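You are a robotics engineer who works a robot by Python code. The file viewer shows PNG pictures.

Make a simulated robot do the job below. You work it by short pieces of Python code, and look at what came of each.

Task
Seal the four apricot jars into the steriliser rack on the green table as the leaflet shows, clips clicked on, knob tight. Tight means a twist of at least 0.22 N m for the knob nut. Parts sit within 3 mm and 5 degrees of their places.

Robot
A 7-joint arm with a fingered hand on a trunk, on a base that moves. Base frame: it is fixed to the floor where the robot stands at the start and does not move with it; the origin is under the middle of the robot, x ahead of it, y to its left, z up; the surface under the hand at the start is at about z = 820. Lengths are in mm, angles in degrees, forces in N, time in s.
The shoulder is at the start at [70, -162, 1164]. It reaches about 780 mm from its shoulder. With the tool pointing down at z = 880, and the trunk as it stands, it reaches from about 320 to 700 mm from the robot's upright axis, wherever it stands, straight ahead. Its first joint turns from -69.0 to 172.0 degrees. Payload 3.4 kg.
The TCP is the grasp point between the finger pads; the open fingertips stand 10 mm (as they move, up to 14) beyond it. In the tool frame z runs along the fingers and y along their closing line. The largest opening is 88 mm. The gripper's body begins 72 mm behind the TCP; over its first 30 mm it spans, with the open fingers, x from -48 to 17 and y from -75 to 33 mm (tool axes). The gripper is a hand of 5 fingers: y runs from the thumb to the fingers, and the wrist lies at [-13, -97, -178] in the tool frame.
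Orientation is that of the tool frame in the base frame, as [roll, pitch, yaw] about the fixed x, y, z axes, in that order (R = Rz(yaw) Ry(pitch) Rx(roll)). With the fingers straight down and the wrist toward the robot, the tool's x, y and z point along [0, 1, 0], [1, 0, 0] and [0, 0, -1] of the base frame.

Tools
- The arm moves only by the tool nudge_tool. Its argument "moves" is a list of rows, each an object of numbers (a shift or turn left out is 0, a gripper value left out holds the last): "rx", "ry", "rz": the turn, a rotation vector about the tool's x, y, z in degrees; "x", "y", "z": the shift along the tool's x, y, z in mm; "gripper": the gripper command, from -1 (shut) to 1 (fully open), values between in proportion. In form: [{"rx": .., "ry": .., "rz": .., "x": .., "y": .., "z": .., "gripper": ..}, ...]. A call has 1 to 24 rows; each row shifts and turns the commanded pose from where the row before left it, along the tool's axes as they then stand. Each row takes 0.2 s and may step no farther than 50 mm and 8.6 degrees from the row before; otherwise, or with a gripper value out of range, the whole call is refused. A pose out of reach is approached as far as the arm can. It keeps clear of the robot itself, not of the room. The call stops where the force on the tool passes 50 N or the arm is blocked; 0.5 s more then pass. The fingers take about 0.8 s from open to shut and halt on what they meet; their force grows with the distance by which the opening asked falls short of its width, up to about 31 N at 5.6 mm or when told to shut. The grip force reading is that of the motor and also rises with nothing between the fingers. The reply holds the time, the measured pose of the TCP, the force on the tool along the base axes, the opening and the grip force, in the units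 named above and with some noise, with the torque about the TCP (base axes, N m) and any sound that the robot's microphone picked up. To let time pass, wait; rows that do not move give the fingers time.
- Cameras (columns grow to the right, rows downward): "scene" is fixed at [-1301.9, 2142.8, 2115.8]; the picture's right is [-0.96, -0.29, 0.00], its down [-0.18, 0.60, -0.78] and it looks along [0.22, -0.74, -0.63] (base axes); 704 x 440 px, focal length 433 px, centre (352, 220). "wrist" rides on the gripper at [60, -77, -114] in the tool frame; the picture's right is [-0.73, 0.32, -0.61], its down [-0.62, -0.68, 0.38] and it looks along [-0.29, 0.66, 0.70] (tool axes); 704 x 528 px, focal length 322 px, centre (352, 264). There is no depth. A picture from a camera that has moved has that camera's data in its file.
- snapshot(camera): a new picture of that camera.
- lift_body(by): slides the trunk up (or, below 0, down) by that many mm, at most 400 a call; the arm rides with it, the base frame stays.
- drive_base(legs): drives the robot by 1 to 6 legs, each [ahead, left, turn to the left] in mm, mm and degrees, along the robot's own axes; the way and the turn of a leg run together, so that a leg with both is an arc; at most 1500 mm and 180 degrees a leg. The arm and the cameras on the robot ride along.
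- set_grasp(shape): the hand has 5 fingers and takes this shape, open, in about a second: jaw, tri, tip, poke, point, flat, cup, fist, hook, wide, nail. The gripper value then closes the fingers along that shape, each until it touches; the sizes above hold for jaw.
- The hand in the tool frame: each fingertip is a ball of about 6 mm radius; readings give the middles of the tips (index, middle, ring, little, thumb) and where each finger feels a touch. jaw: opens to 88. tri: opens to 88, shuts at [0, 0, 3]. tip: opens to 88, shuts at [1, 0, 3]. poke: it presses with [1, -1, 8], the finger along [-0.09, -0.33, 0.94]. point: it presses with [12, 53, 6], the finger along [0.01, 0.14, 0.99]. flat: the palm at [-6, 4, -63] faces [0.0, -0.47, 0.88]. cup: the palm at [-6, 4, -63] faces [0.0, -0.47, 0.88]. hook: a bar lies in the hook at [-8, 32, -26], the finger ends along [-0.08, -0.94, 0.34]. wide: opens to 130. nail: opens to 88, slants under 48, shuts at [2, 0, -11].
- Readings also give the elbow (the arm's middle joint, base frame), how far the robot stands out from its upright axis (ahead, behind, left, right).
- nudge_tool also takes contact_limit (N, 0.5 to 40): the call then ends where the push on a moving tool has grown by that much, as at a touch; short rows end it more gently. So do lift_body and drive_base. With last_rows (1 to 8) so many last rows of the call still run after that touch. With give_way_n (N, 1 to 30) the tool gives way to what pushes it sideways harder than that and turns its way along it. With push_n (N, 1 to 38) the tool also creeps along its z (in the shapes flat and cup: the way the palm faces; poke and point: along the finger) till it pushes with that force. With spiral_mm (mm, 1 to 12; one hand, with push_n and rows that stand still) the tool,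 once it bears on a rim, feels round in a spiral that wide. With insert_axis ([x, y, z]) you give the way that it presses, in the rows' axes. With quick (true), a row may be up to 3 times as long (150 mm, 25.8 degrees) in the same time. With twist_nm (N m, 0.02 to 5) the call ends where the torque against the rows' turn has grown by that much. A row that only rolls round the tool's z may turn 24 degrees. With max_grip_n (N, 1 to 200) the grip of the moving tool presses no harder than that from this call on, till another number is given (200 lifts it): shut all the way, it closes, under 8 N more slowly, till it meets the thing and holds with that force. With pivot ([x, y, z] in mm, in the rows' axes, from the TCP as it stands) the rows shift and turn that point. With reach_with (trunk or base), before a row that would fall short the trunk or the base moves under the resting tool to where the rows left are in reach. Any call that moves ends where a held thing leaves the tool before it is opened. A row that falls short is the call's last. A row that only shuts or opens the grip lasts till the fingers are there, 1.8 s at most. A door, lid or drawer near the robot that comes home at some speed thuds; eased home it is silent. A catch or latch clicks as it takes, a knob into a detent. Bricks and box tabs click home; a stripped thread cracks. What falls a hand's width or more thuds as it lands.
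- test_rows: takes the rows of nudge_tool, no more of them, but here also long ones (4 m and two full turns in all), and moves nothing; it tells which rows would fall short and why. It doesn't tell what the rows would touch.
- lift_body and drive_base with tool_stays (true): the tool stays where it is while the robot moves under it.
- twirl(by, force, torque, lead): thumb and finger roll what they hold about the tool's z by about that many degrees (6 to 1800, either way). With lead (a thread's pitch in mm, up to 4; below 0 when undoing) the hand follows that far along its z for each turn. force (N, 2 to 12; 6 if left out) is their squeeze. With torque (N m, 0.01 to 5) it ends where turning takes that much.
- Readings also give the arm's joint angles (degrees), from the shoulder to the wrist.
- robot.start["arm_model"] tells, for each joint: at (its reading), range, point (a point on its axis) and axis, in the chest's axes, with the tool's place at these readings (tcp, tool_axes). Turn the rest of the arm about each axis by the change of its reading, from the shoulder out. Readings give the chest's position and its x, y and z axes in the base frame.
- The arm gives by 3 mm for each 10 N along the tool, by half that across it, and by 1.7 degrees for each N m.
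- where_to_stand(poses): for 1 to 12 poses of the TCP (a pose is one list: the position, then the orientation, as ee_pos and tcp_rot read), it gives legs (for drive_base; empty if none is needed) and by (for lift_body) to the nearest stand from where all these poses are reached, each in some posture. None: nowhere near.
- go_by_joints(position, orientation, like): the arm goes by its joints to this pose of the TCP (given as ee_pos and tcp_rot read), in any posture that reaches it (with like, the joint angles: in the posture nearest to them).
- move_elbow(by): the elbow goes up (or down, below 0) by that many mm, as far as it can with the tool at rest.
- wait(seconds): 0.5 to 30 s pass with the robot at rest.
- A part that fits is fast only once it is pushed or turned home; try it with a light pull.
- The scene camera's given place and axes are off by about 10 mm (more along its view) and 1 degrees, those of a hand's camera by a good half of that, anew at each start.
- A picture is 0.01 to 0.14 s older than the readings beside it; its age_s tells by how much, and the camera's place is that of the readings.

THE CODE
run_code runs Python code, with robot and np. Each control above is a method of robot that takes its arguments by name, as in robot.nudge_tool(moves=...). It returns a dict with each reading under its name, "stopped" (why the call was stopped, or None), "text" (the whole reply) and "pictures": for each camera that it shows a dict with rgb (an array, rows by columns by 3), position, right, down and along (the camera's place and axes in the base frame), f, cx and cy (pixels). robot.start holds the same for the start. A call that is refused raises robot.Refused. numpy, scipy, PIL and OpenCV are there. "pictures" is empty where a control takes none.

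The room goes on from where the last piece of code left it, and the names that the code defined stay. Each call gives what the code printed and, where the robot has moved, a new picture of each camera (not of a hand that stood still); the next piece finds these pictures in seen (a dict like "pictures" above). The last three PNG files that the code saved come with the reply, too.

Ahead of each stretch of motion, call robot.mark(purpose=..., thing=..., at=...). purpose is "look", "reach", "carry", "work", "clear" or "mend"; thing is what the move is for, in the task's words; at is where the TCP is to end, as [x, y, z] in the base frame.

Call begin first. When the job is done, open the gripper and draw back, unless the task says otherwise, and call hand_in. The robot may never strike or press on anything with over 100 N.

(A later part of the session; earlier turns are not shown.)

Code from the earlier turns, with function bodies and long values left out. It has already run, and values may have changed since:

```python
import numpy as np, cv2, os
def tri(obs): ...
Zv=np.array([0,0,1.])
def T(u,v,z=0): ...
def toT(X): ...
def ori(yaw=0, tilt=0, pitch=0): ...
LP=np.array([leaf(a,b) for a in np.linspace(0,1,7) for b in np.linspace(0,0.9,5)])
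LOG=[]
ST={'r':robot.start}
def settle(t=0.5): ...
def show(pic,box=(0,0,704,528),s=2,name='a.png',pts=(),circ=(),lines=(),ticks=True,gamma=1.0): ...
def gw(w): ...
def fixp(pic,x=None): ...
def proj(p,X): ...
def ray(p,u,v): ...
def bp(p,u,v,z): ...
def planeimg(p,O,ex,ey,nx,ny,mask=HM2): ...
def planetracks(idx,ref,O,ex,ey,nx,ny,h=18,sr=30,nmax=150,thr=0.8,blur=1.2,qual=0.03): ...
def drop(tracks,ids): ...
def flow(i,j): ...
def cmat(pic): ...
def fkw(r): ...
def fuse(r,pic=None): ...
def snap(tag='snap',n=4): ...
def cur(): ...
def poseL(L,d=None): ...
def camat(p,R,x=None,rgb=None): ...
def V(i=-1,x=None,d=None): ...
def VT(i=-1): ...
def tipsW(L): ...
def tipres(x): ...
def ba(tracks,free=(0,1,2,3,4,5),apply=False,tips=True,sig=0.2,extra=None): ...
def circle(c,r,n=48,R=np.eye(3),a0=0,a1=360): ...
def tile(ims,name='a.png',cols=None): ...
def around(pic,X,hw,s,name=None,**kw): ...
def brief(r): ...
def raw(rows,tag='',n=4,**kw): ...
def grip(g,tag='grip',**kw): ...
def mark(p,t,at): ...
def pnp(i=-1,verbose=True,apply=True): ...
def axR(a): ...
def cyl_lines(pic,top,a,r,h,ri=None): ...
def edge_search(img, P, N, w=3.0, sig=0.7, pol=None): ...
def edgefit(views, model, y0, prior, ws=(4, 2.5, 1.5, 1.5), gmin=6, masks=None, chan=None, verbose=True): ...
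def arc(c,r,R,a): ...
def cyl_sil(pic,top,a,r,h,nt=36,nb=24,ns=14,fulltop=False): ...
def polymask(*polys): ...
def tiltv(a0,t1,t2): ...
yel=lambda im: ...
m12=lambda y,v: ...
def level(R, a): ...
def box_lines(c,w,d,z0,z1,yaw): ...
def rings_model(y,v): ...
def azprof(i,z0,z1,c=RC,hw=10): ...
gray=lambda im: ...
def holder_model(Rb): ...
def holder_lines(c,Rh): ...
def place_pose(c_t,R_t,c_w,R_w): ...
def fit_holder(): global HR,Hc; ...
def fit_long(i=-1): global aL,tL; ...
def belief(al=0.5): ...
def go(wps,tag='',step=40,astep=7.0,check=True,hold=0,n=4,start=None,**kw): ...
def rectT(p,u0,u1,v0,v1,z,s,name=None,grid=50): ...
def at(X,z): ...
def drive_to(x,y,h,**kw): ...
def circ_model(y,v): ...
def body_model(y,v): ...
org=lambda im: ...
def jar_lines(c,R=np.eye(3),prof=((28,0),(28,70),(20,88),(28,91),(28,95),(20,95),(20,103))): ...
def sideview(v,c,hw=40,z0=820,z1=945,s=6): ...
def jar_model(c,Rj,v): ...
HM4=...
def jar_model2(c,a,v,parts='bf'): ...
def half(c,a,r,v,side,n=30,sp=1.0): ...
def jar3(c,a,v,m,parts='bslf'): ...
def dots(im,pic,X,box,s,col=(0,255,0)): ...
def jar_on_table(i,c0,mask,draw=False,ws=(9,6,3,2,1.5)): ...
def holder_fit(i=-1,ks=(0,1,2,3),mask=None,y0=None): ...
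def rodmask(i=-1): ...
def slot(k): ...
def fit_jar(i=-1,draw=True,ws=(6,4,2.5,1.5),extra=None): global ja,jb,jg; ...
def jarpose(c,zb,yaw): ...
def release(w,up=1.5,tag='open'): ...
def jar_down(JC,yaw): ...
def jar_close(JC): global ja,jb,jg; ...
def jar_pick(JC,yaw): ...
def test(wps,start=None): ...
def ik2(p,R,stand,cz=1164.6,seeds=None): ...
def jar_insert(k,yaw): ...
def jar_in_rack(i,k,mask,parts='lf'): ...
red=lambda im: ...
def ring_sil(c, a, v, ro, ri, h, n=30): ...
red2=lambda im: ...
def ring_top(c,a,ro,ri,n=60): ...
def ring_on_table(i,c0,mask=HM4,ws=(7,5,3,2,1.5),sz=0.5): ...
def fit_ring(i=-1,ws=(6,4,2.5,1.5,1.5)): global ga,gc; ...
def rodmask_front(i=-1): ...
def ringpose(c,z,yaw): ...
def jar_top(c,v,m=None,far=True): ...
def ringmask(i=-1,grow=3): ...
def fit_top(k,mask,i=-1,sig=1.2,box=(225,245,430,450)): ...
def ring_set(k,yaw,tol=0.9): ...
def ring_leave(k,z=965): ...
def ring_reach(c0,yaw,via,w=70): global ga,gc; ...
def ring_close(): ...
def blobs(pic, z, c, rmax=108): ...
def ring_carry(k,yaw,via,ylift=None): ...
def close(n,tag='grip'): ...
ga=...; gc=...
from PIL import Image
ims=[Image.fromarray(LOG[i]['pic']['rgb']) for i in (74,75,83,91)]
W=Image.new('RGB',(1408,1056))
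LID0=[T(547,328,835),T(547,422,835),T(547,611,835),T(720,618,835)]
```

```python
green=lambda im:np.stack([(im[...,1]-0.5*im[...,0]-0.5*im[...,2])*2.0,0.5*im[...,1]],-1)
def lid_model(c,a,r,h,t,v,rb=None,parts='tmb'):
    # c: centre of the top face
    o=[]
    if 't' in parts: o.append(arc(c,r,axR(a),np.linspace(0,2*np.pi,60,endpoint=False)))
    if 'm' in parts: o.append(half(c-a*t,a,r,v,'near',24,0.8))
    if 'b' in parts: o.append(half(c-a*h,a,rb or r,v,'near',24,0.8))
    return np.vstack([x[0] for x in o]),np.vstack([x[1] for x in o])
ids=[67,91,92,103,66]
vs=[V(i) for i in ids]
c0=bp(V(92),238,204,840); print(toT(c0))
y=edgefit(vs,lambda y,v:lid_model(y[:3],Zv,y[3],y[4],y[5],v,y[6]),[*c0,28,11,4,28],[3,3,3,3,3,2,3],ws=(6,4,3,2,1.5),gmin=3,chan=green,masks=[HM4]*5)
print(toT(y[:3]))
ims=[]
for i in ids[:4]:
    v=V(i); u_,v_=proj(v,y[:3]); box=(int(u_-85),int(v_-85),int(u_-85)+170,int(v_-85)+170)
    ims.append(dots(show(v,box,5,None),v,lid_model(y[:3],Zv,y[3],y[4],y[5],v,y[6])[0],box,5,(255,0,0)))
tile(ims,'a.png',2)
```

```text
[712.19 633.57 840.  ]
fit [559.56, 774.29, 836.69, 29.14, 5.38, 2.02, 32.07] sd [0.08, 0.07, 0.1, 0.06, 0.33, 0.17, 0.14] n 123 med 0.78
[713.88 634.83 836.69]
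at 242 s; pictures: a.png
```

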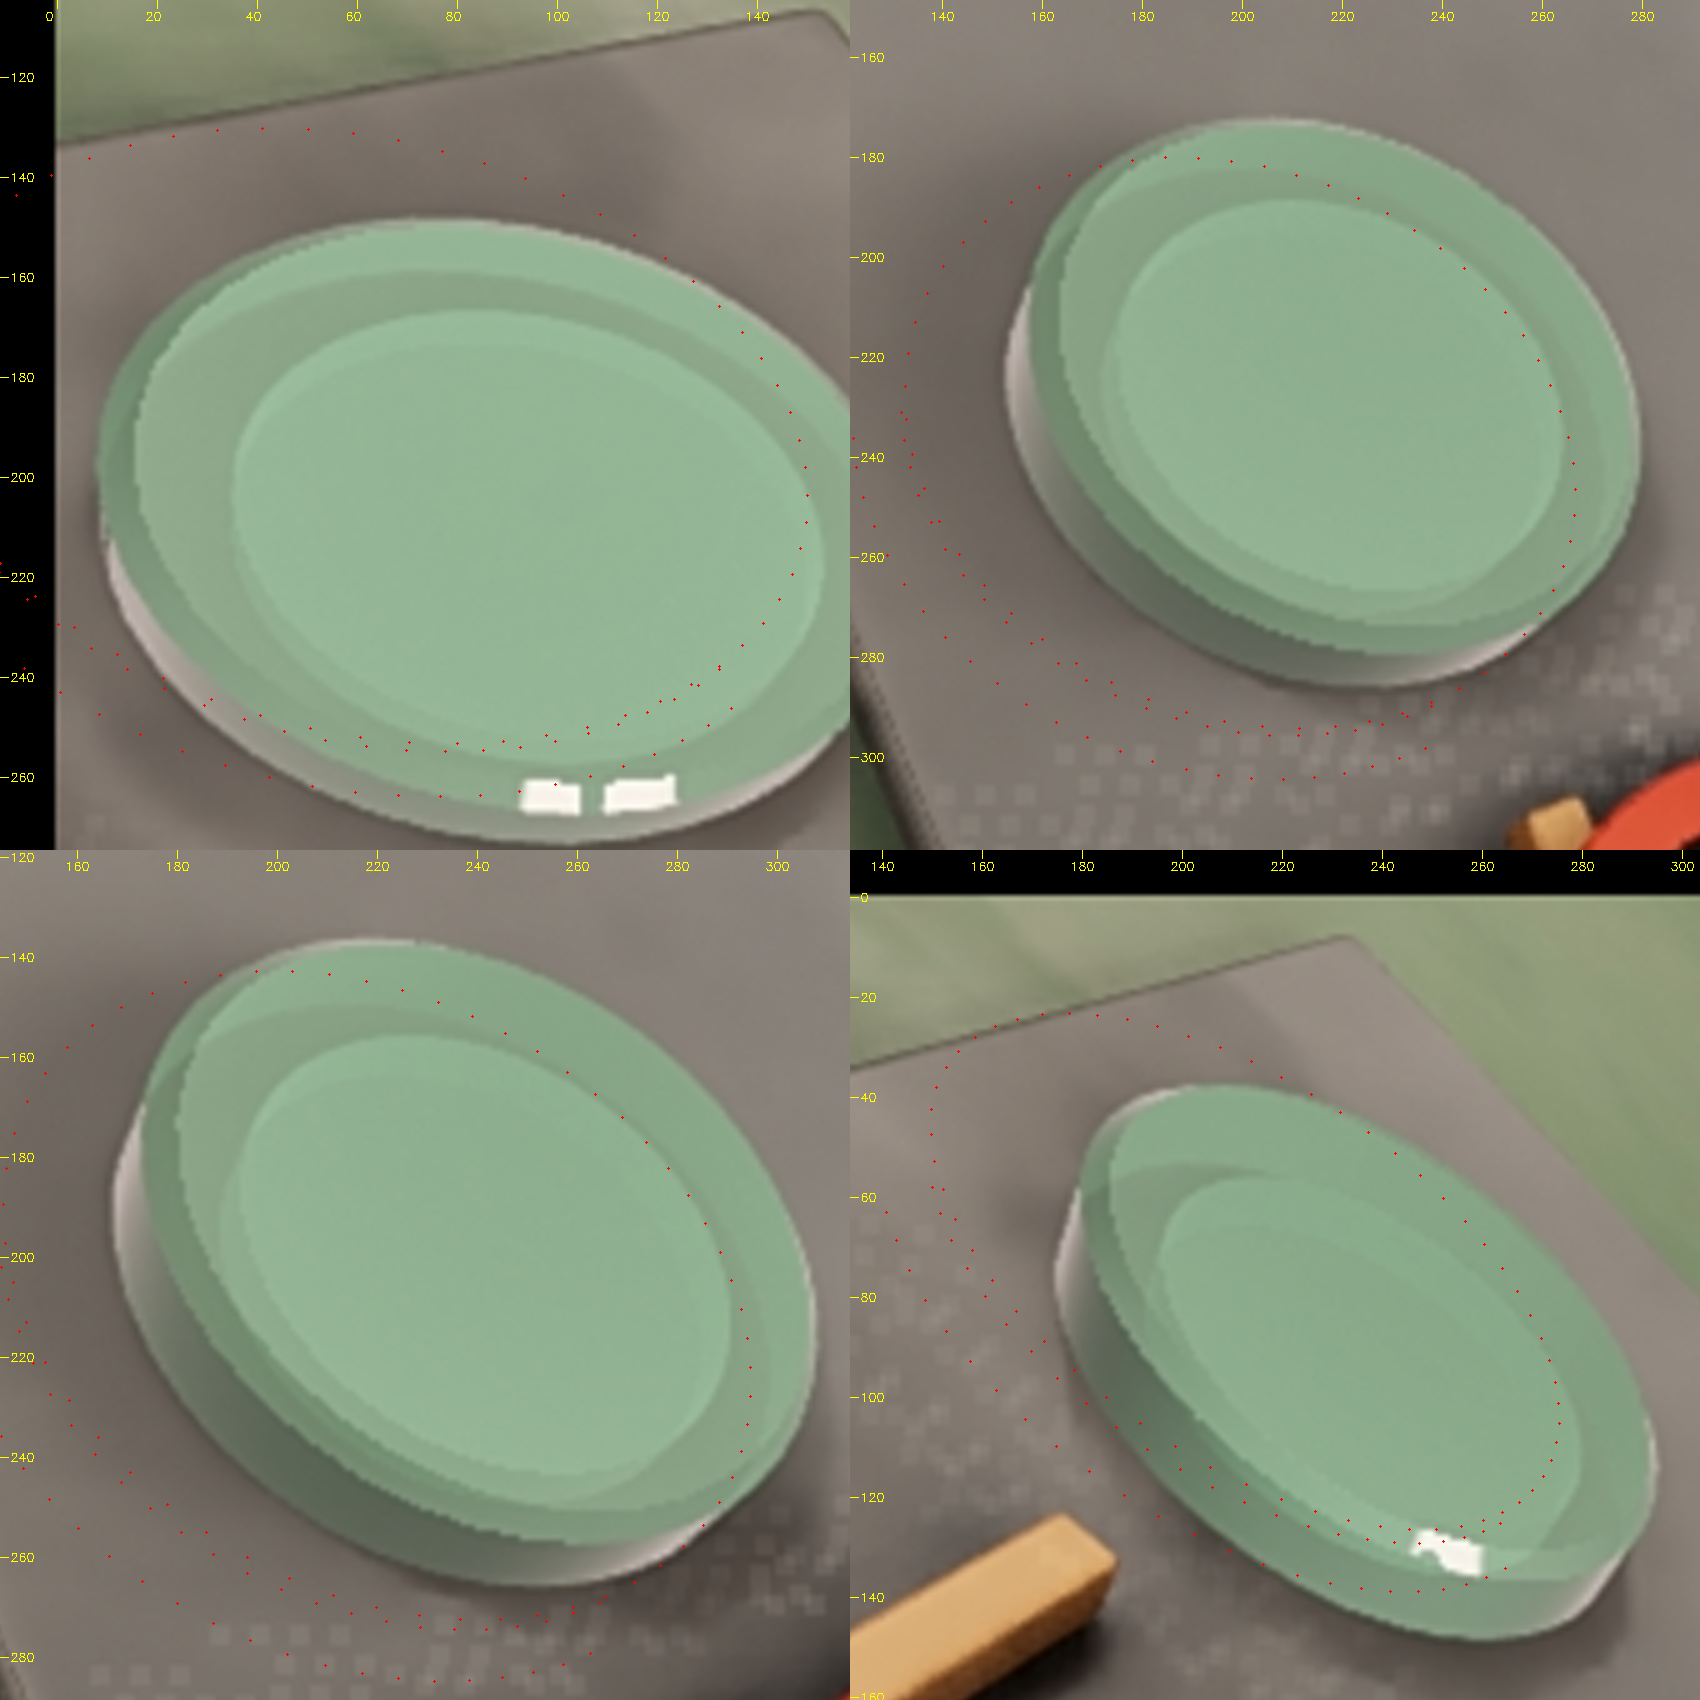

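```python
c0,e=tri([(V(67),96,204),(V(91),222,222),(V(92),245,193),(V(103),240,83)]); print(toT(c0),e)
y=edgefit(vs,lambda y,v:lid_model(y[:3],Zv,y[3],y[4],y[5],v,y[6]),[*c0,27,c0[2]-829,4,27],[3,3,3,3,3,2,3],ws=(6,4,3,2,1.5),gmin=3,chan=green,masks=[HM4]*5)
print(toT(y[:3]))
ims=[]
for i in ids[:4]:
    v=V(i); u_,v_=proj(v,y[:3]); box=(int(u_-95),int(v_-75),int(u_-95)+180,int(v_-75)+160)
    ims.append(dots(show(v,box,5,None),v,lid_model(y[:3],Zv,y[3],y[4],y[5],v,y[6])[0],box,5,(255,0,0)))
tile(ims,'a.png',2)
```

```text
[717.86 626.53 837.99] [array([ 1.5, -2.2]), array([0.2, 1. ]), array([ 1.1, -0.1]), array([-0.6,  1.2])]
fit [565.7, 765.18, 836.73, 29.03, 7.31, 0.13, 29.46] sd [0.02, 0.02, 0.04, 0.02, 0.13, 0.08, 0.05] n 508 med 0.3
[717.91 624.6  836.73]
at 242 s; pictures: a.png
```

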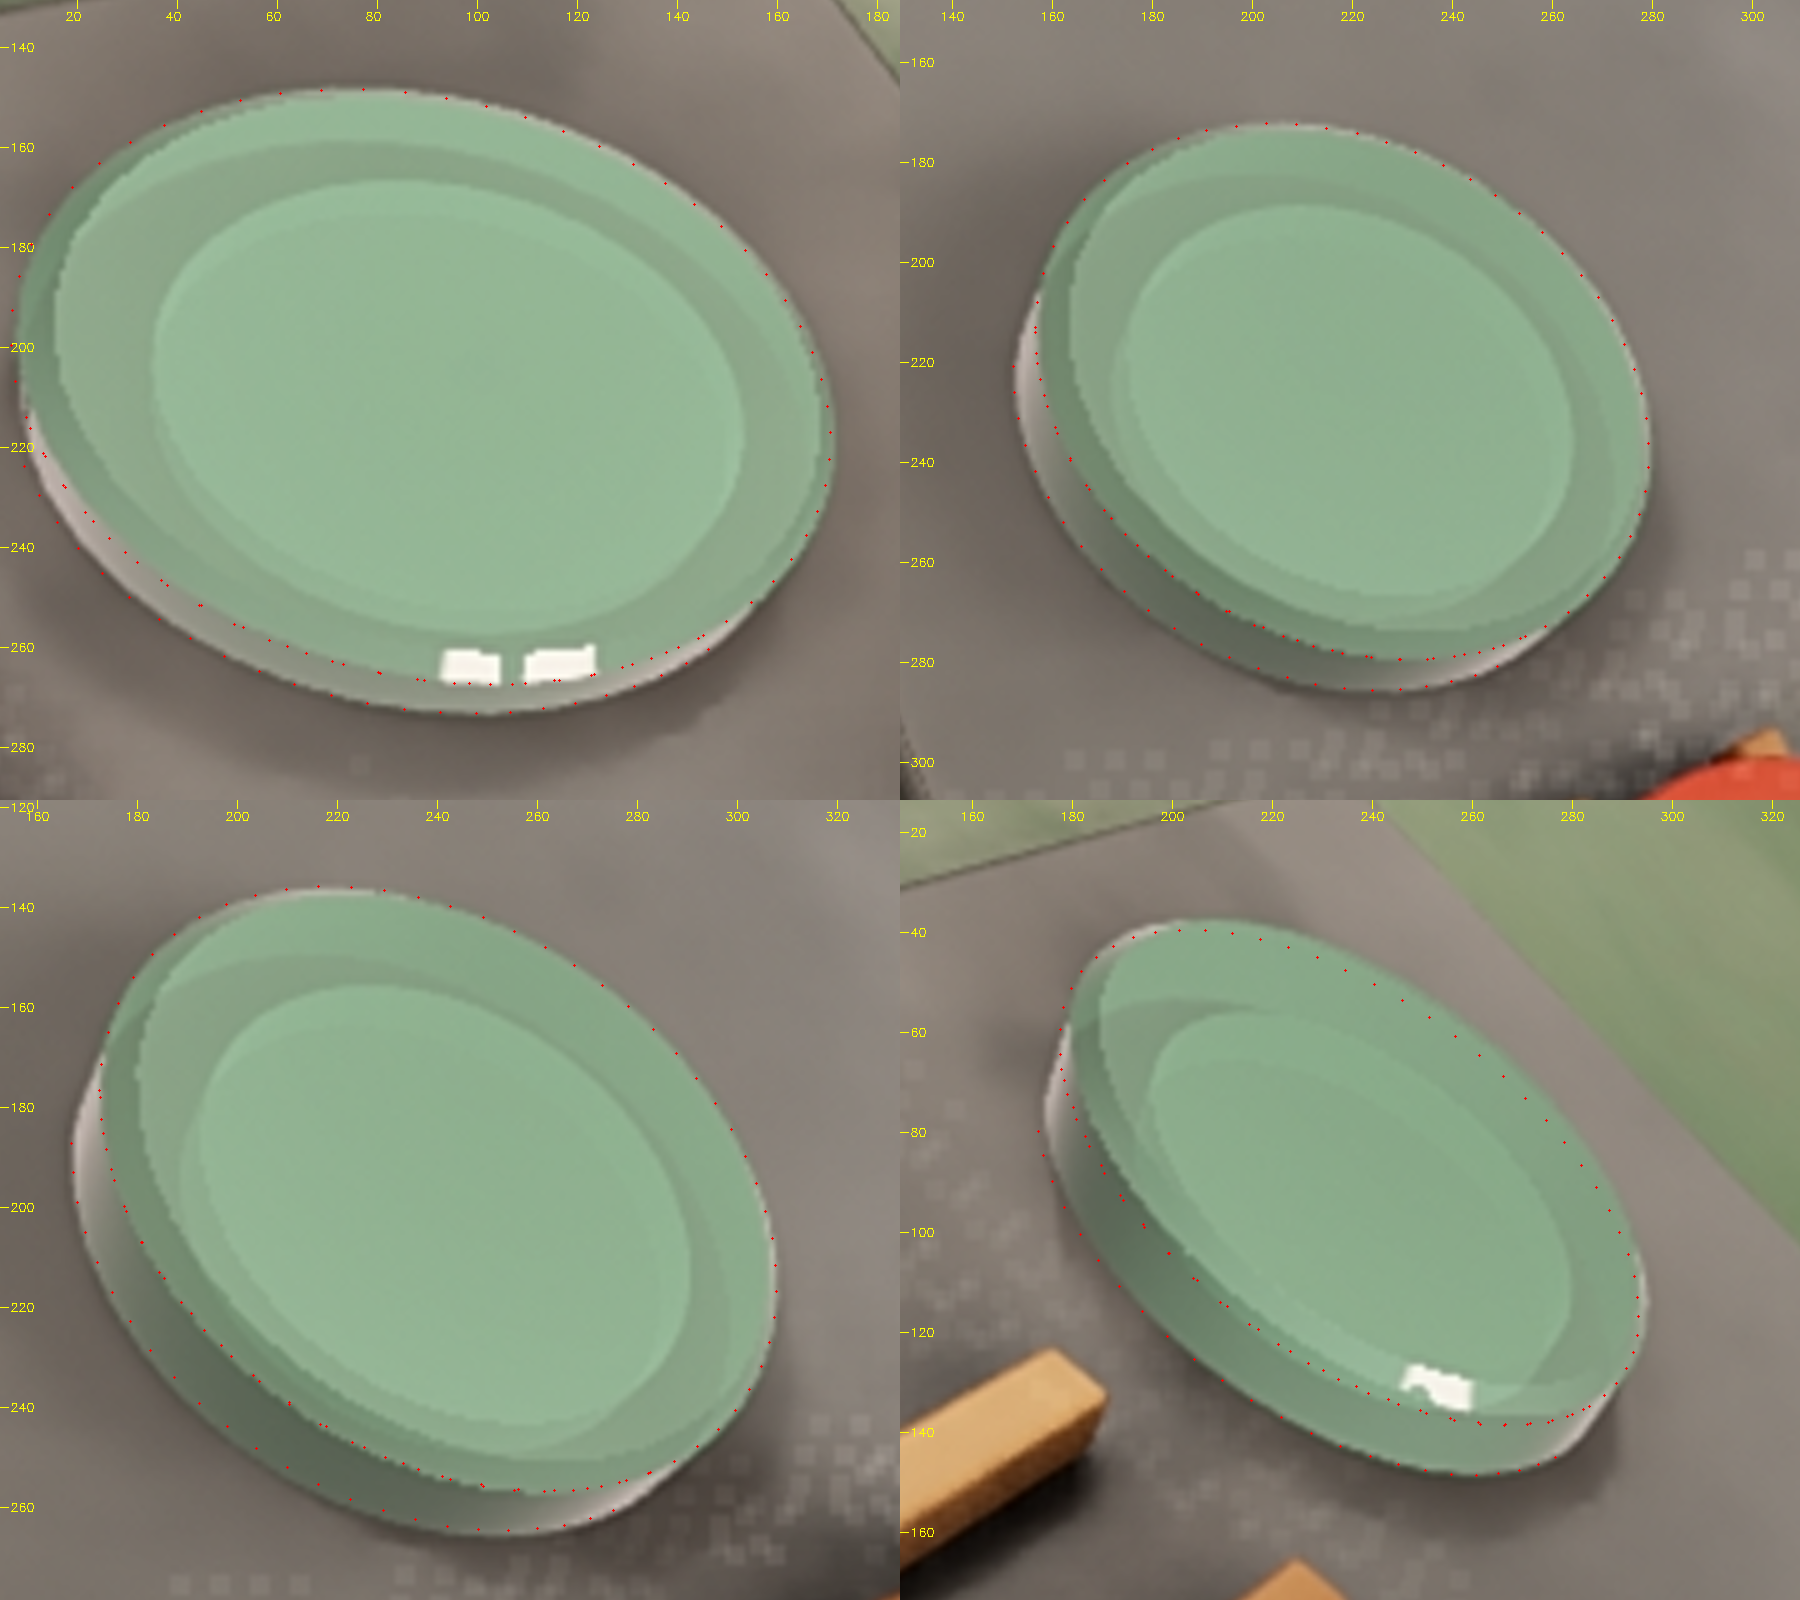

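```python
def lidm(c,a,v,s,parts='tmbi'):
    # c: centre of the bottom face; s=(r,h1,rt,h2,ri,hi)
    r,h1,rt,h2,ri,hi=s; o=[]; an=np.linspace(0,2*np.pi,48,endpoint=False)
    if 't' in parts: o.append(half(c+a*h2,a,rt,v,'near',24,0.9))
    if 'f' in parts: o.append(half(c+a*h2,a,rt,v,'far',10,0.3))
    if 'm' in parts: o.append(arc(c+a*h1,r,axR(a),an))
    if 'b' in parts: o.append(half(c,a,r,v,'near',24,0.8))
    if 'i' in parts: o.append(arc(c+a*hi,ri,axR(a),an))
    return np.vstack([x[0] for x in o]),np.vstack([x[1] for x in o])
ids=[67,91,92,66]; vs=[V(i) for i in ids]
y=edgefit(vs,lambda y,v:lidm(y[:3],Zv,v,y[3:]),[565.7,765.2,829,29.1,7.6,27.3,10,21,7],[1,1,1,1,1,2,2,2,3],ws=(3,2,1.5,1.5),gmin=2,chan=green,masks=[HM4]*4)
ims=[]
for i in ids[:4]:
    v=V(i); u_,v_=proj(v,y[:3]); box=(int(u_-95),int(v_-85),int(u_-95)+180,int(v_-85)+160)
    ims.append(dots(show(v,box,5,None),v,lidm(y[:3],Zv,v,y[3:])[0],box,5,(255,0,0)))
tile(ims,'a.png',2)
```

```text
fit [565.67, 765.12, 827.71, 29.06, 8.99, 26.9, 10.65, 21.51, 5.96] sd [0.02, 0.02, 0.09, 0.02, 0.1, 0.06, 0.18, 0.02, 0.1] n 532 med 0.26
at 242 s; pictures: a.png
```

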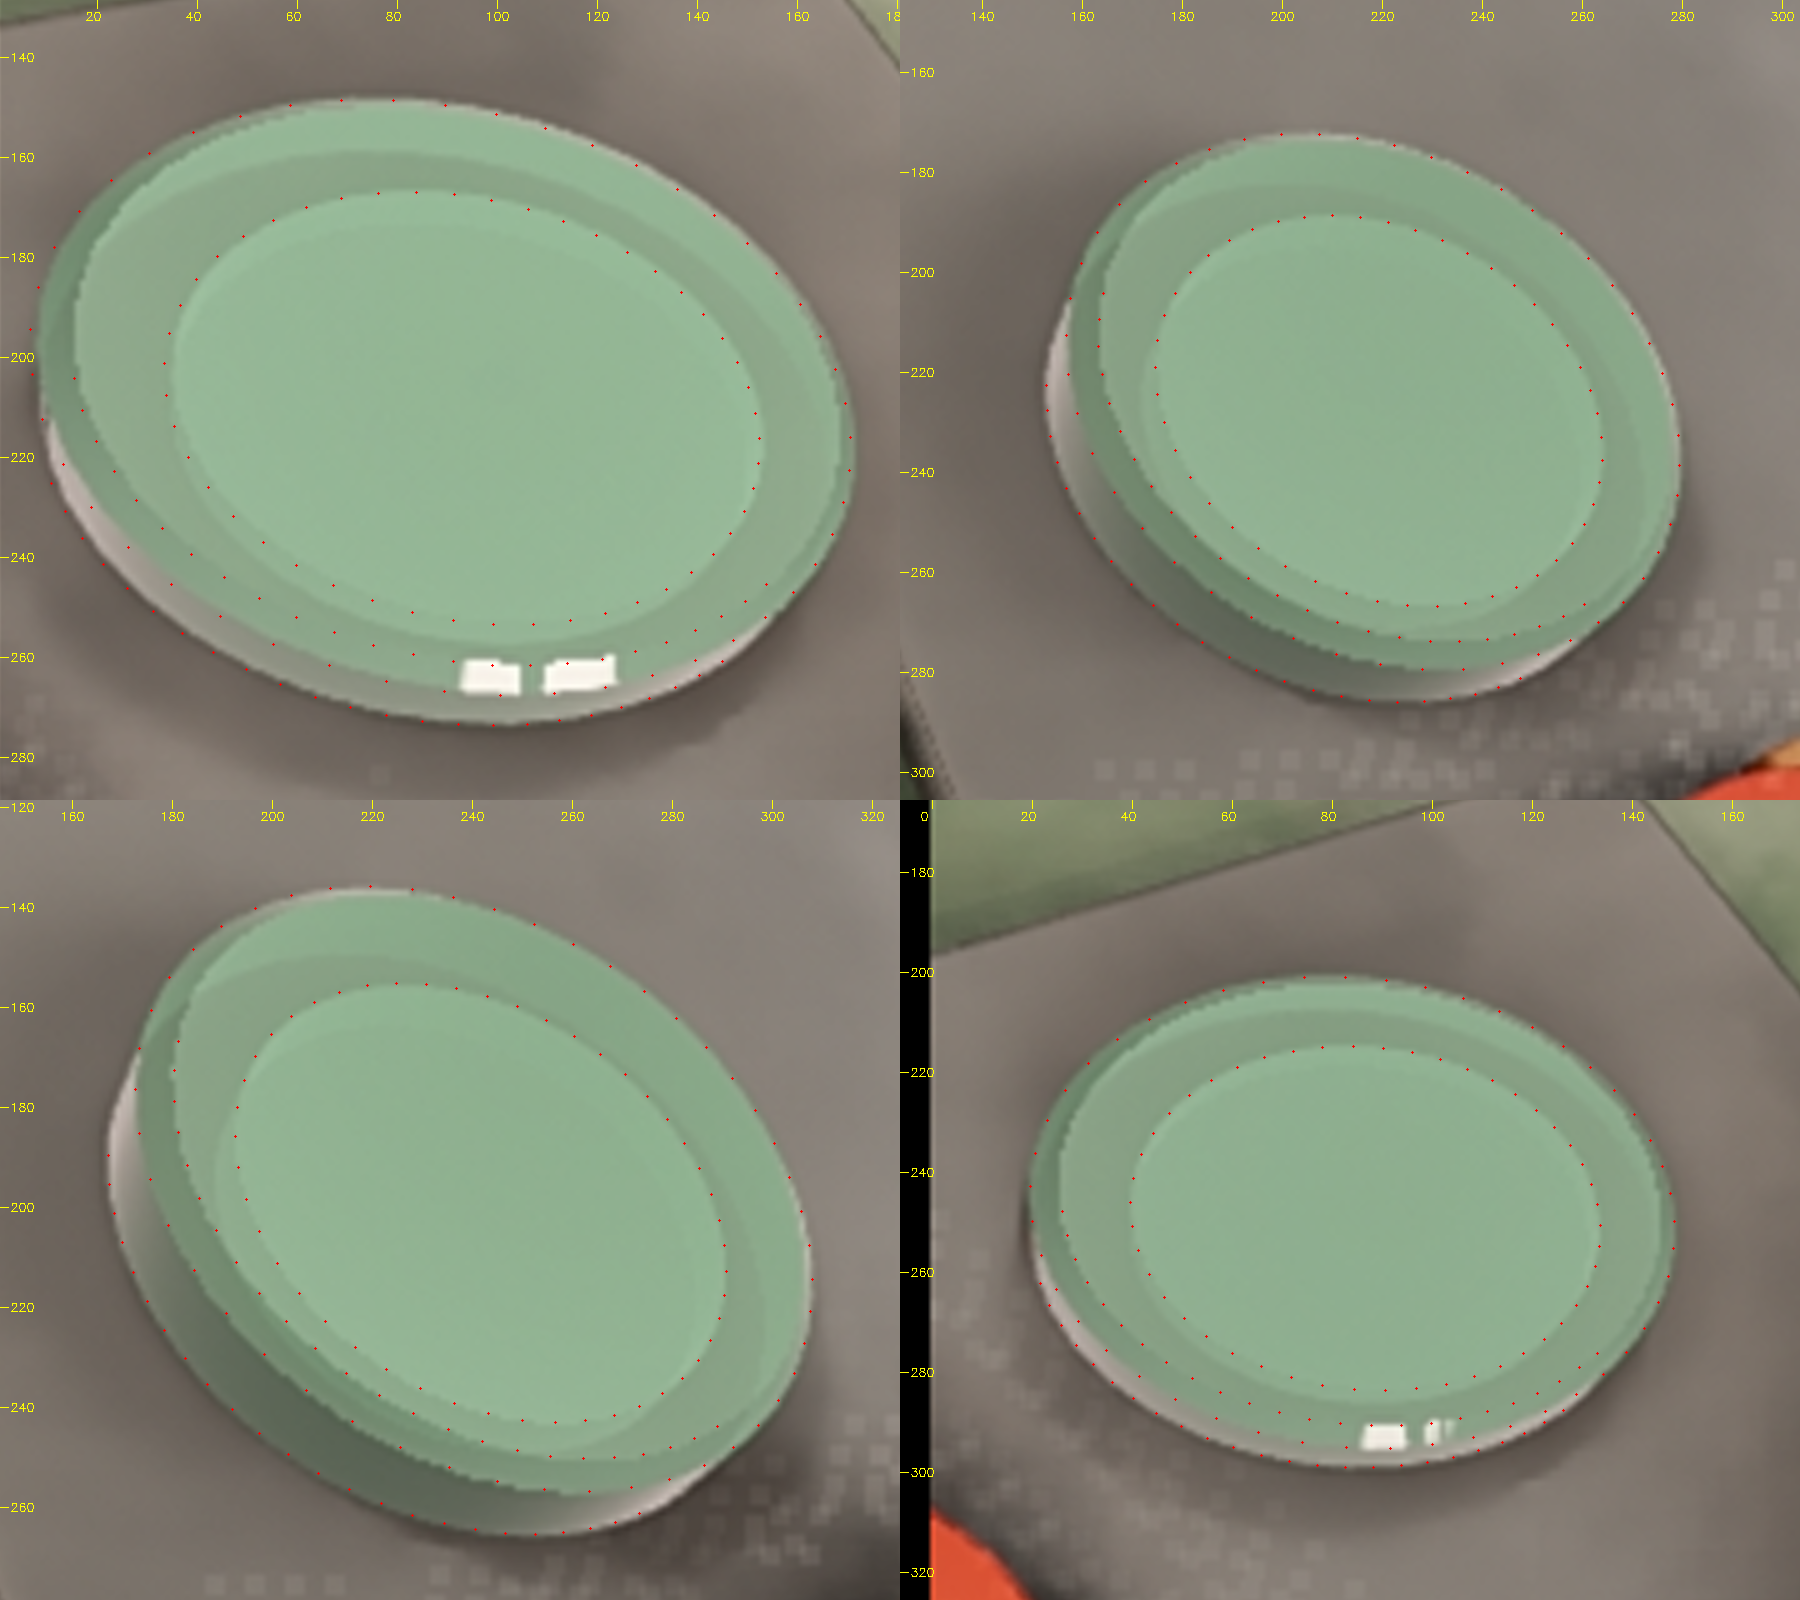

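```python
LS=np.array([29.06,9.0,26.9,10.7,21.5,6.0])
for i in (76,77,78,84,85,86,92,94,95,103,104,105,43,52):
    r=LOG[i]['r']; print(i,LOG[i]['tag'],r['shape'],r['gripper_width'],r['grasp_force'],'z',round(LOG[i]['pe'][2],1),[r['fingertips'][j] for j in (0,1,4)],[r['touch'][j] for j in (0,1,4)],r['force'])
LP=[None]*4; LP[3]=np.array([565.67,765.12,828.0])
ims=[]
for j,ids,c in [(0,[74],None),(1,[100,101],None),(2,[42,43,41],None)]:
    i=ids[0]; v=V(i)
    uv={0:(78,294),1:(437,447),2:(157,215)}[j]
    ims.append(around(v,LID0[j],90,3.5))
tile(ims,'a.png')
```

```text
Traceback (most recent call last):
  File "code118", line 3, in <module>
    r=LOG[i]['r']; print(i,LOG[i]['tag'],r['shape'],r['gripper_width'],r['grasp_force'],'z',round(LOG[i]['pe'][2],1),[r['fingertips'][j] for j in (0,1,4)],[r['touch'][j] for j in (0,1,4)],r['force'])
                                                                                                                                                            ~^^^^^^^^^
KeyError: 'touch'
at 242 s; pictures: none, as the robot has not moved
```

```python
for i in (76,77,78,84,85,86,92,94,95,103,104,105,43,52):
    r=LOG[i]['r']; print(i,LOG[i]['tag'],r['shape'],r['gripper_width'],r['grasp_force'],'z',round(LOG[i]['pe'][2],1),[r['fingertips'][j] for j in (0,1,4)],r.get('touch'),r['force'])
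LP=[None]*4; LP[3]=np.array([565.67,765.12,828.0])
ims=[]
for j,i in [(0,74),(1,100),(2,42)]:
    ims.append(around(V(i),LID0[j],90,3.5))
tile(ims,'a.png')
```

```text
76 at ring tri 69.1 0.0 z 840.6 [[7.5, 40.8, 2.8], [-7.2, 40.4, 2.8], [-0.4, -41.9, 1.7]] None [-0.1, -0.1, 0.4]
77 grip ring tri 50.4 5.0 z 840.7 [[6.7, 30.7, 2.4], [-6.4, 32.3, 3.8], [0.3, -31.7, 2.8]] [[6.2, 27.0, 3.0], [-6.2, 26.3, 2.9], None, None, [-0.8, -27.6, 3.4]] [-0.4, -0.2, 0.0]
78 ring over jar tri 50.0 4.7 z 945.0 [[7.8, 30.0, 3.5], [-7.3, 31.4, 2.7], [0.3, -31.7, 2.8]] [[7.3, 26.0, 2.4], [-5.7, 27.2, 2.5], None, None, [-1.3, -26.6, 3.2]] [-0.1, -0.4, -0.2]
84 at ring tri 72.1 0.0 z 839.7 [[7.3, 40.5, 3.2], [-7.1, 41.4, 3.3], [0.2, -42.4, 3.0]] None [0.3, -0.9, 0.7]
85 grip ring tri 50.8 5.0 z 839.9 [[7.0, 29.0, 4.1], [-7.1, 27.4, 3.0], [-0.3, -34.3, 2.7]] [[6.3, 24.8, 3.9], [-5.7, 24.1, 2.6], None, None, [1.4, -29.5, 2.8]] [-0.7, 0.3, -0.8]
86 ring over jar tri 50.6 4.8 z 944.9 [[7.0, 29.0, 4.1], [-7.1, 27.4, 3.0], [-0.3, -34.3, 2.7]] [[5.7, 24.3, 4.6], [-5.7, 23.9, 2.9], None, None, [0.9, -29.8, 3.0]] [0.8, 1.1, -0.8]
92 at ring tri 72.4 0.0 z 839.6 [[6.1, 40.1, 3.1], [-7.0, 40.7, 3.1], [0.0, -42.3, 2.6]] None [-0.3, -0.2, -0.1]
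94 grip more tri 49.8 5.1 z 840.0 [[7.5, 26.2, 4.5], [-7.1, 27.8, 3.3], [-1.4, -36.0, 2.9]] [[6.8, 23.2, 4.1], [-6.1, 24.3, 2.9], None, None, [-0.3, -30.7, 2.6]] [0.4, -1.3, 0.1]
95 ring over jar tri 49.0 5.2 z 940.9 [[7.4, 26.3, 4.9], [-7.1, 27.8, 3.3], [-1.4, -36.0, 2.9]] [[6.6, 22.3, 3.6], [-6.6, 23.8, 3.0], None, None, [-0.5, -30.6, 2.9]] [0.1, 1.1, 0.2]
103 at ring tip 69.9 0.1 z 841.5 [[-0.6, 41.7, 3.4], [-8.6, -3.1, -39.5], [0.4, -41.9, 1.7]] None [-0.1, 0.1, 0.0]
104 grip ring tip 52.5 5.5 z 841.7 [[-0.2, 31.8, 4.8], [-8.0, -2.9, -45.3], [-0.2, -32.3, 2.9]] [[-1.1, 28.3, 3.9], None, None, None, [-0.3, -27.8, 3.6]] [-0.3, 0.3, 0.6]
105 ring over jar tip 43.2 4.9 z 943.1 [[0.5, 28.2, 4.3], [-7.6, -1.5, -46.8], [-0.6, -27.5, 1.8]] [[1.0, 24.8, 5.0], None, None, None, [0.3, -30.7, 9.5]] [-0.1, 0.3, -0.9]
43 grip jar tri 49.9 21.9 z 901.7 [[6.9, 36.0, 4.3], [-7.6, 31.3, 2.8], [1.1, -28.6, 3.4]] [[7.5, 31.1, -20.9], [-5.8, 28.7, 2.7], None, None, [1.7, -25.7, 2.2]] [-1.0, -0.2, 0.0]
52 grip jar tri 52.0 21.9 z 903.2 [[7.2, 33.9, 3.1], [-8.8, 32.5, 2.2], [0.8, -30.8, 2.6]] [[6.3, 30.0, 4.1], [-5.2, 30.0, 3.4], None, None, [1.0, -27.4, 1.4]] [-0.3, 0.2, 0.2]
at 242 s; pictures: a.png
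```

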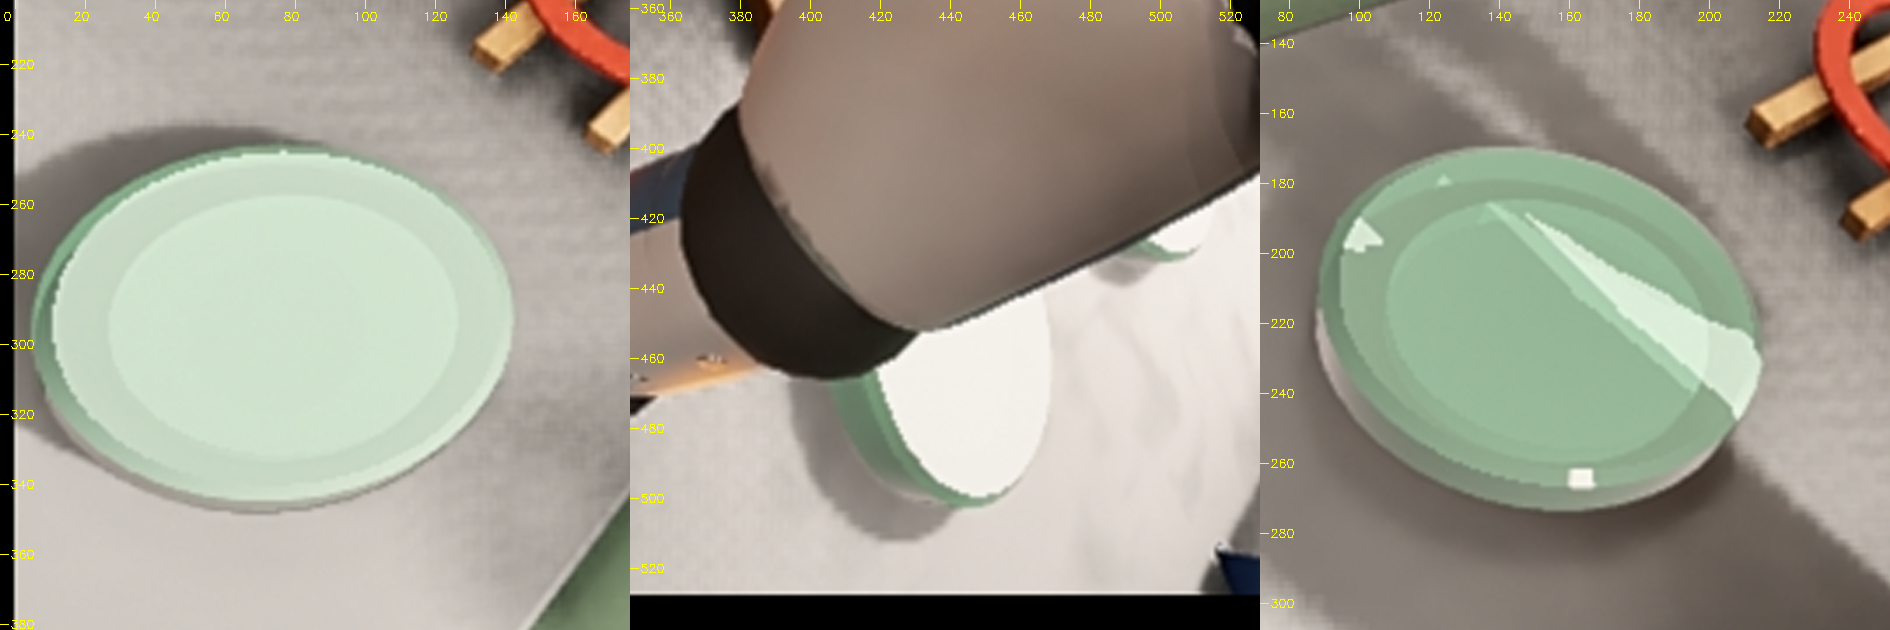

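```python
def lid_on_table(ids,c0,parts='tmbi',sz=1.0,ws=(7,5,3,2,1.5),mask=None):
    y=edgefit([V(i) for i in ids],lambda y,v:lidm(y,Zv,v,LS,parts),c0,[4,4,sz],ws=ws,gmin=2.5,chan=green,masks=[HM4 if mask is None else mask]*len(ids)); return y
def lidshow(v,c,a=Zv,hw=90,s=4,parts='tmbi'):
    u_,v_=proj(v,c+5*a); box=(int(u_-hw),int(v_-hw),int(u_-hw)+2*hw,int(v_-hw)+2*hw)
    return dots(show(v,box,s,None),v,lidm(c,a,v,LS,parts)[0],box,s,(255,0,0))
ims=[]
for j,ids,uv in [(0,[74],(79,294)),(1,[100,40],None),(2,[42,43],(155,217))]:
    c0=at(bp(V(ids[0]),*uv,834.5),828.5) if uv else at(LID0[j],828.5)
    LP[j]=lid_on_table(ids,c0,parts='mb' if j==1 else 'tmbi'); print(toT(LP[j])); ims.append(lidshow(V(ids[0]),LP[j],s=3.5))
tile(ims,'a.png')
p,R=cur()
print(test([(p+[0,30,12],ori(2,0)),(at(LP[0],900),ori(0,0)),(at(LP[0],838),ori(0,0))]))
```

```text
fit [461.33, 439.87, 827.47] sd [0.04, 0.04, 0.19] n 133 med 0.22
[545.6  329.59 827.47]
fit [443.21, 528.31, 828.39] sd [0.09, 0.16, 0.17] n 74 med 0.51
[547.05 419.86 828.39]
fit [400.05, 715.82, 827.7] sd [0.04, 0.05, 0.11] n 248 med 0.19
[545.5  612.27 827.7 ]
every row is in reach
at 242 s; pictures: scene, wrist, a.png
```

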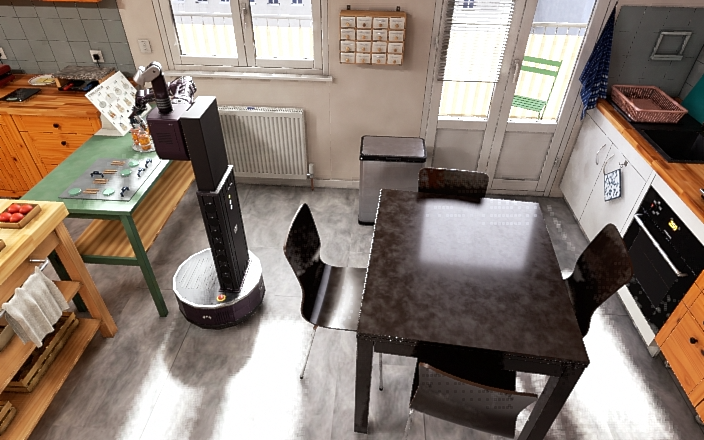

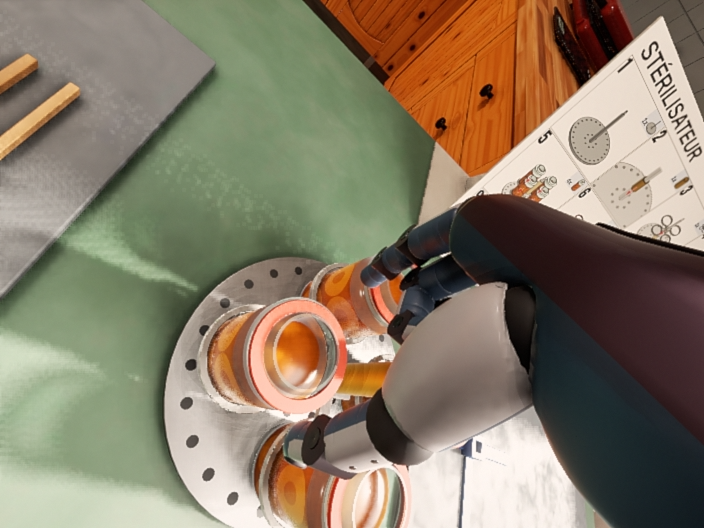

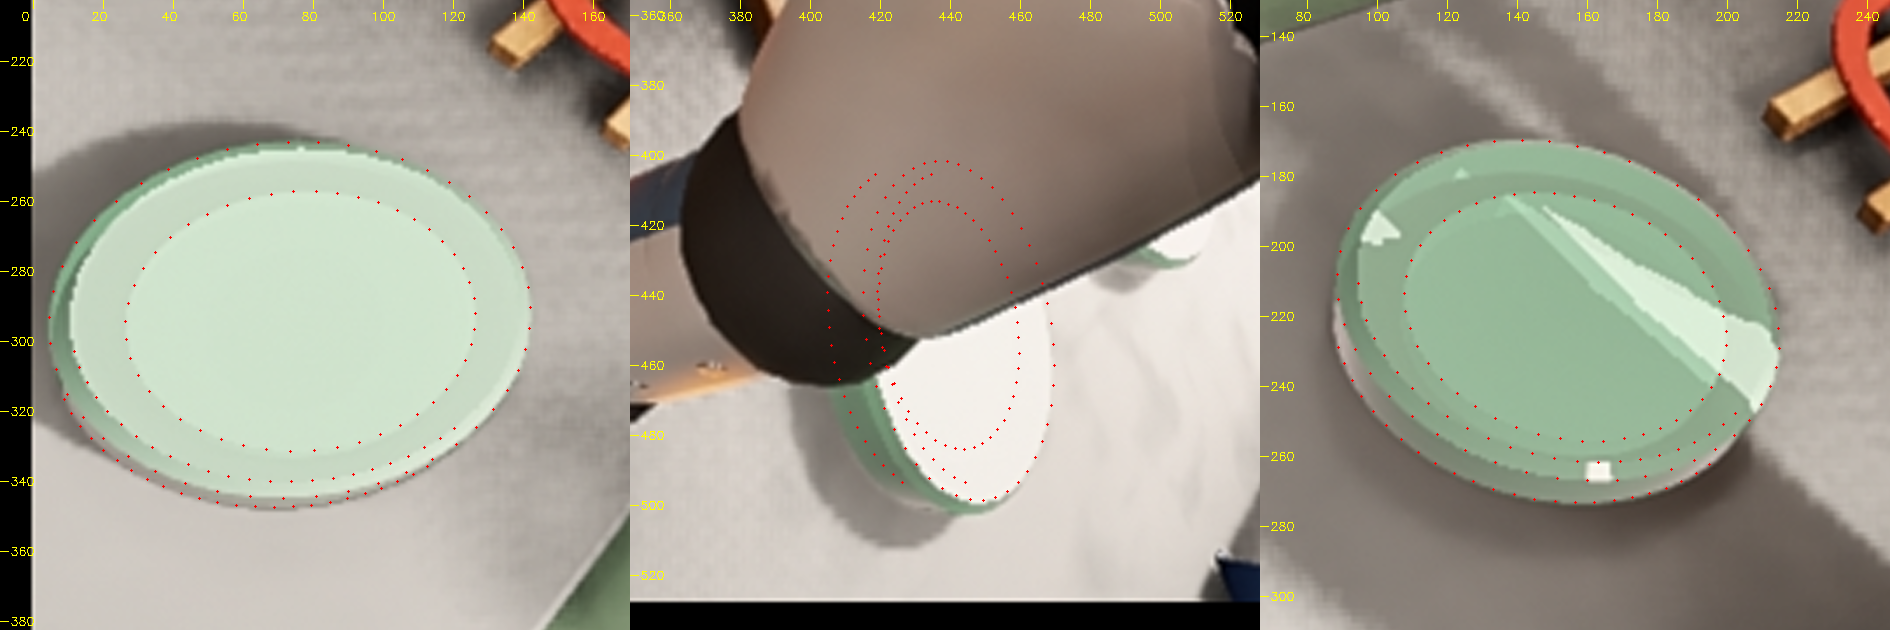

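```python
mark('reach','lid',at(LP[0],838.5))
r=robot.set_grasp(shape='tri'); ST['r']=r; ST['tgt']=None; snap('tri'); brief(r)
def lid_over(j,yaw,via,w=72):
    Rg=ori(yaw,0); c0=LP[j]; mark('reach','lid',at(c0,838.5))
    go(via+[(at(c0,895)+T(0,-14),Rg,gw(w)),(at(c0,865),Rg)],'over lid',step=44)
    c=lid_on_table([-1],c0); print(toT(c),c-c0); return c
p,R=cur()
c=lid_over(0,0,[(p+T(-2,60,4),ori(1,0),gw(72))])
tile([lidshow(V(),c,s=5)],'a.png')
```

```text
t 242.8 stop None | pos [516.02 257.02 965.44] T [559.42 139.24 965.44] F [-0.1, -0.9, 0.3] M [0.0, 0.0, 0.02] w 80.9 gf 0.1 q [105, 81, -118, 95, -108, 52, -149]
t 245.6 stop None | pos [461.32 437.22 863.94] T [545.01 327.01 863.94] F [0.6, 0.1, -0.1] M [-0.02, -0.01, 0.01] w 72.6 gf 0.0 q [86, 64, -121, 118, -154, 57, -84]
   log 111 over lid err [-0.01 -2.65 -1.06] [-0.12  0.13 -0.04]
fit [462.01, 439.5, 827.52] sd [0.06, 0.05, 0.13] n 131 med 0.16
[546.18 329.09 827.52] [ 0.68 -0.36  0.06]
at 246 s; pictures: scene, wrist, a.png
```

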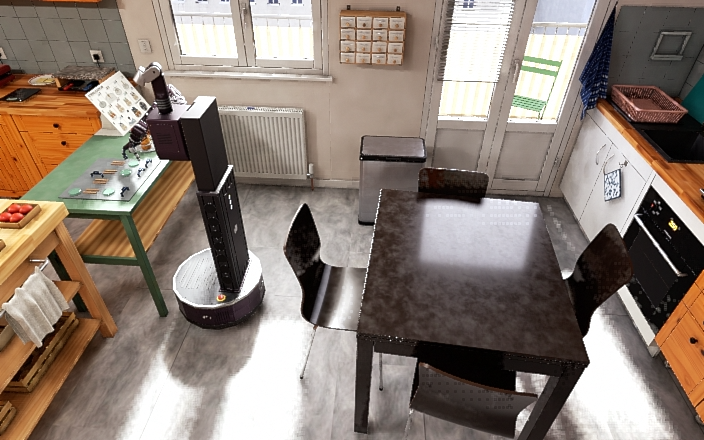

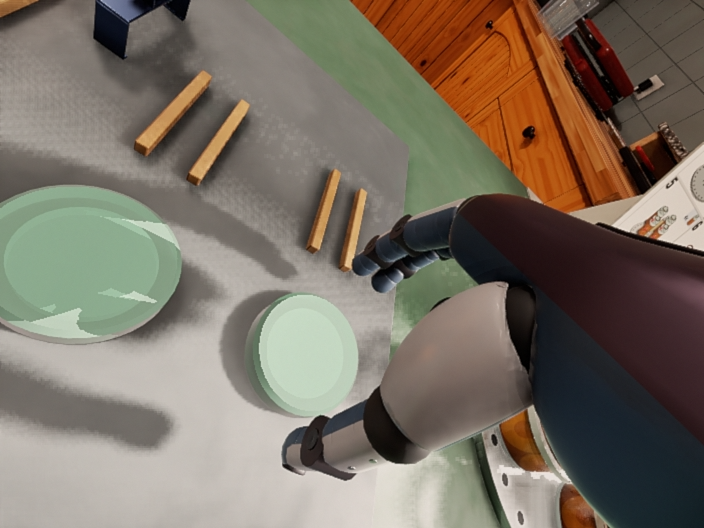

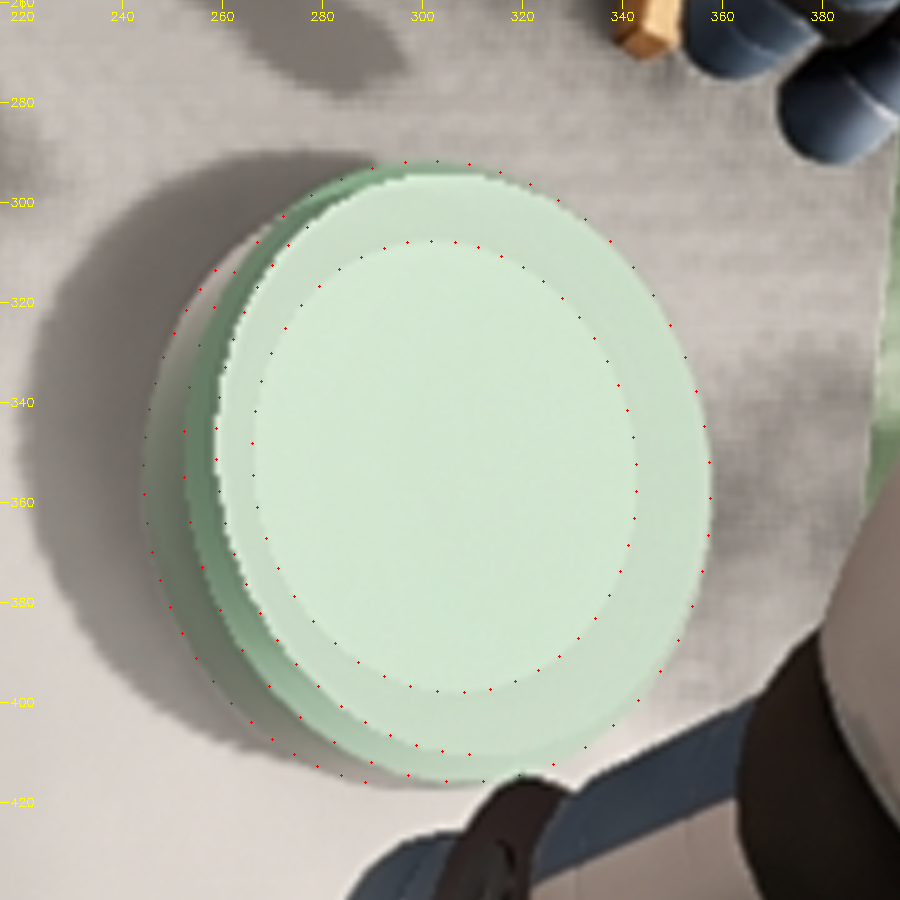

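```python
def lid_down(c,yaw,z=838.3):
    global gc,ga
    Rg=ori(yaw,0); pg=at(c,z)-0.3*Rg[:,1]
    go([(pg+[0,0,10],Rg),(pg,Rg,None,3.4)],'at lid',step=12,contact_limit=3,hold=1)
    c=lid_on_table([-1],c,ws=(5,3,2,1.5)); p,R=cur(); gc=R.T@(c-p); ga=R.T@Zv; print('lid in tool',gc,ST['r']['fingertips']); return c
c=lid_down(c,0)
tile([lidshow(V(),c,s=5)],'a.png')
```

```text
t 247.2 stop None | pos [462.61 439.66 838.31] T [546.81 329.11 838.31] F [-0.5, 0.5, -0.1] M [-0.02, 0.02, -0.02] w 72.6 gf 0.1 q [81, 61, -121, 115, -157, 56, -81]
   log 112 at lid err [0.91 0.15 0.01] [-0.11  0.11 -0.06]
fit [461.87, 439.35, 828.03] sd [0.08, 0.05, 0.13] n 107 med 0.16
lid in tool [-0.28 -0.72 10.28] [[7.4, 42.2, 3.5], [-7.2, 42.1, 2.6], [-20.1, -6.1, -46.8], [-29.7, -6.9, -52.0], [0.6, -42.8, 3.1]]
at 247 s; pictures: scene, wrist, a.png
```

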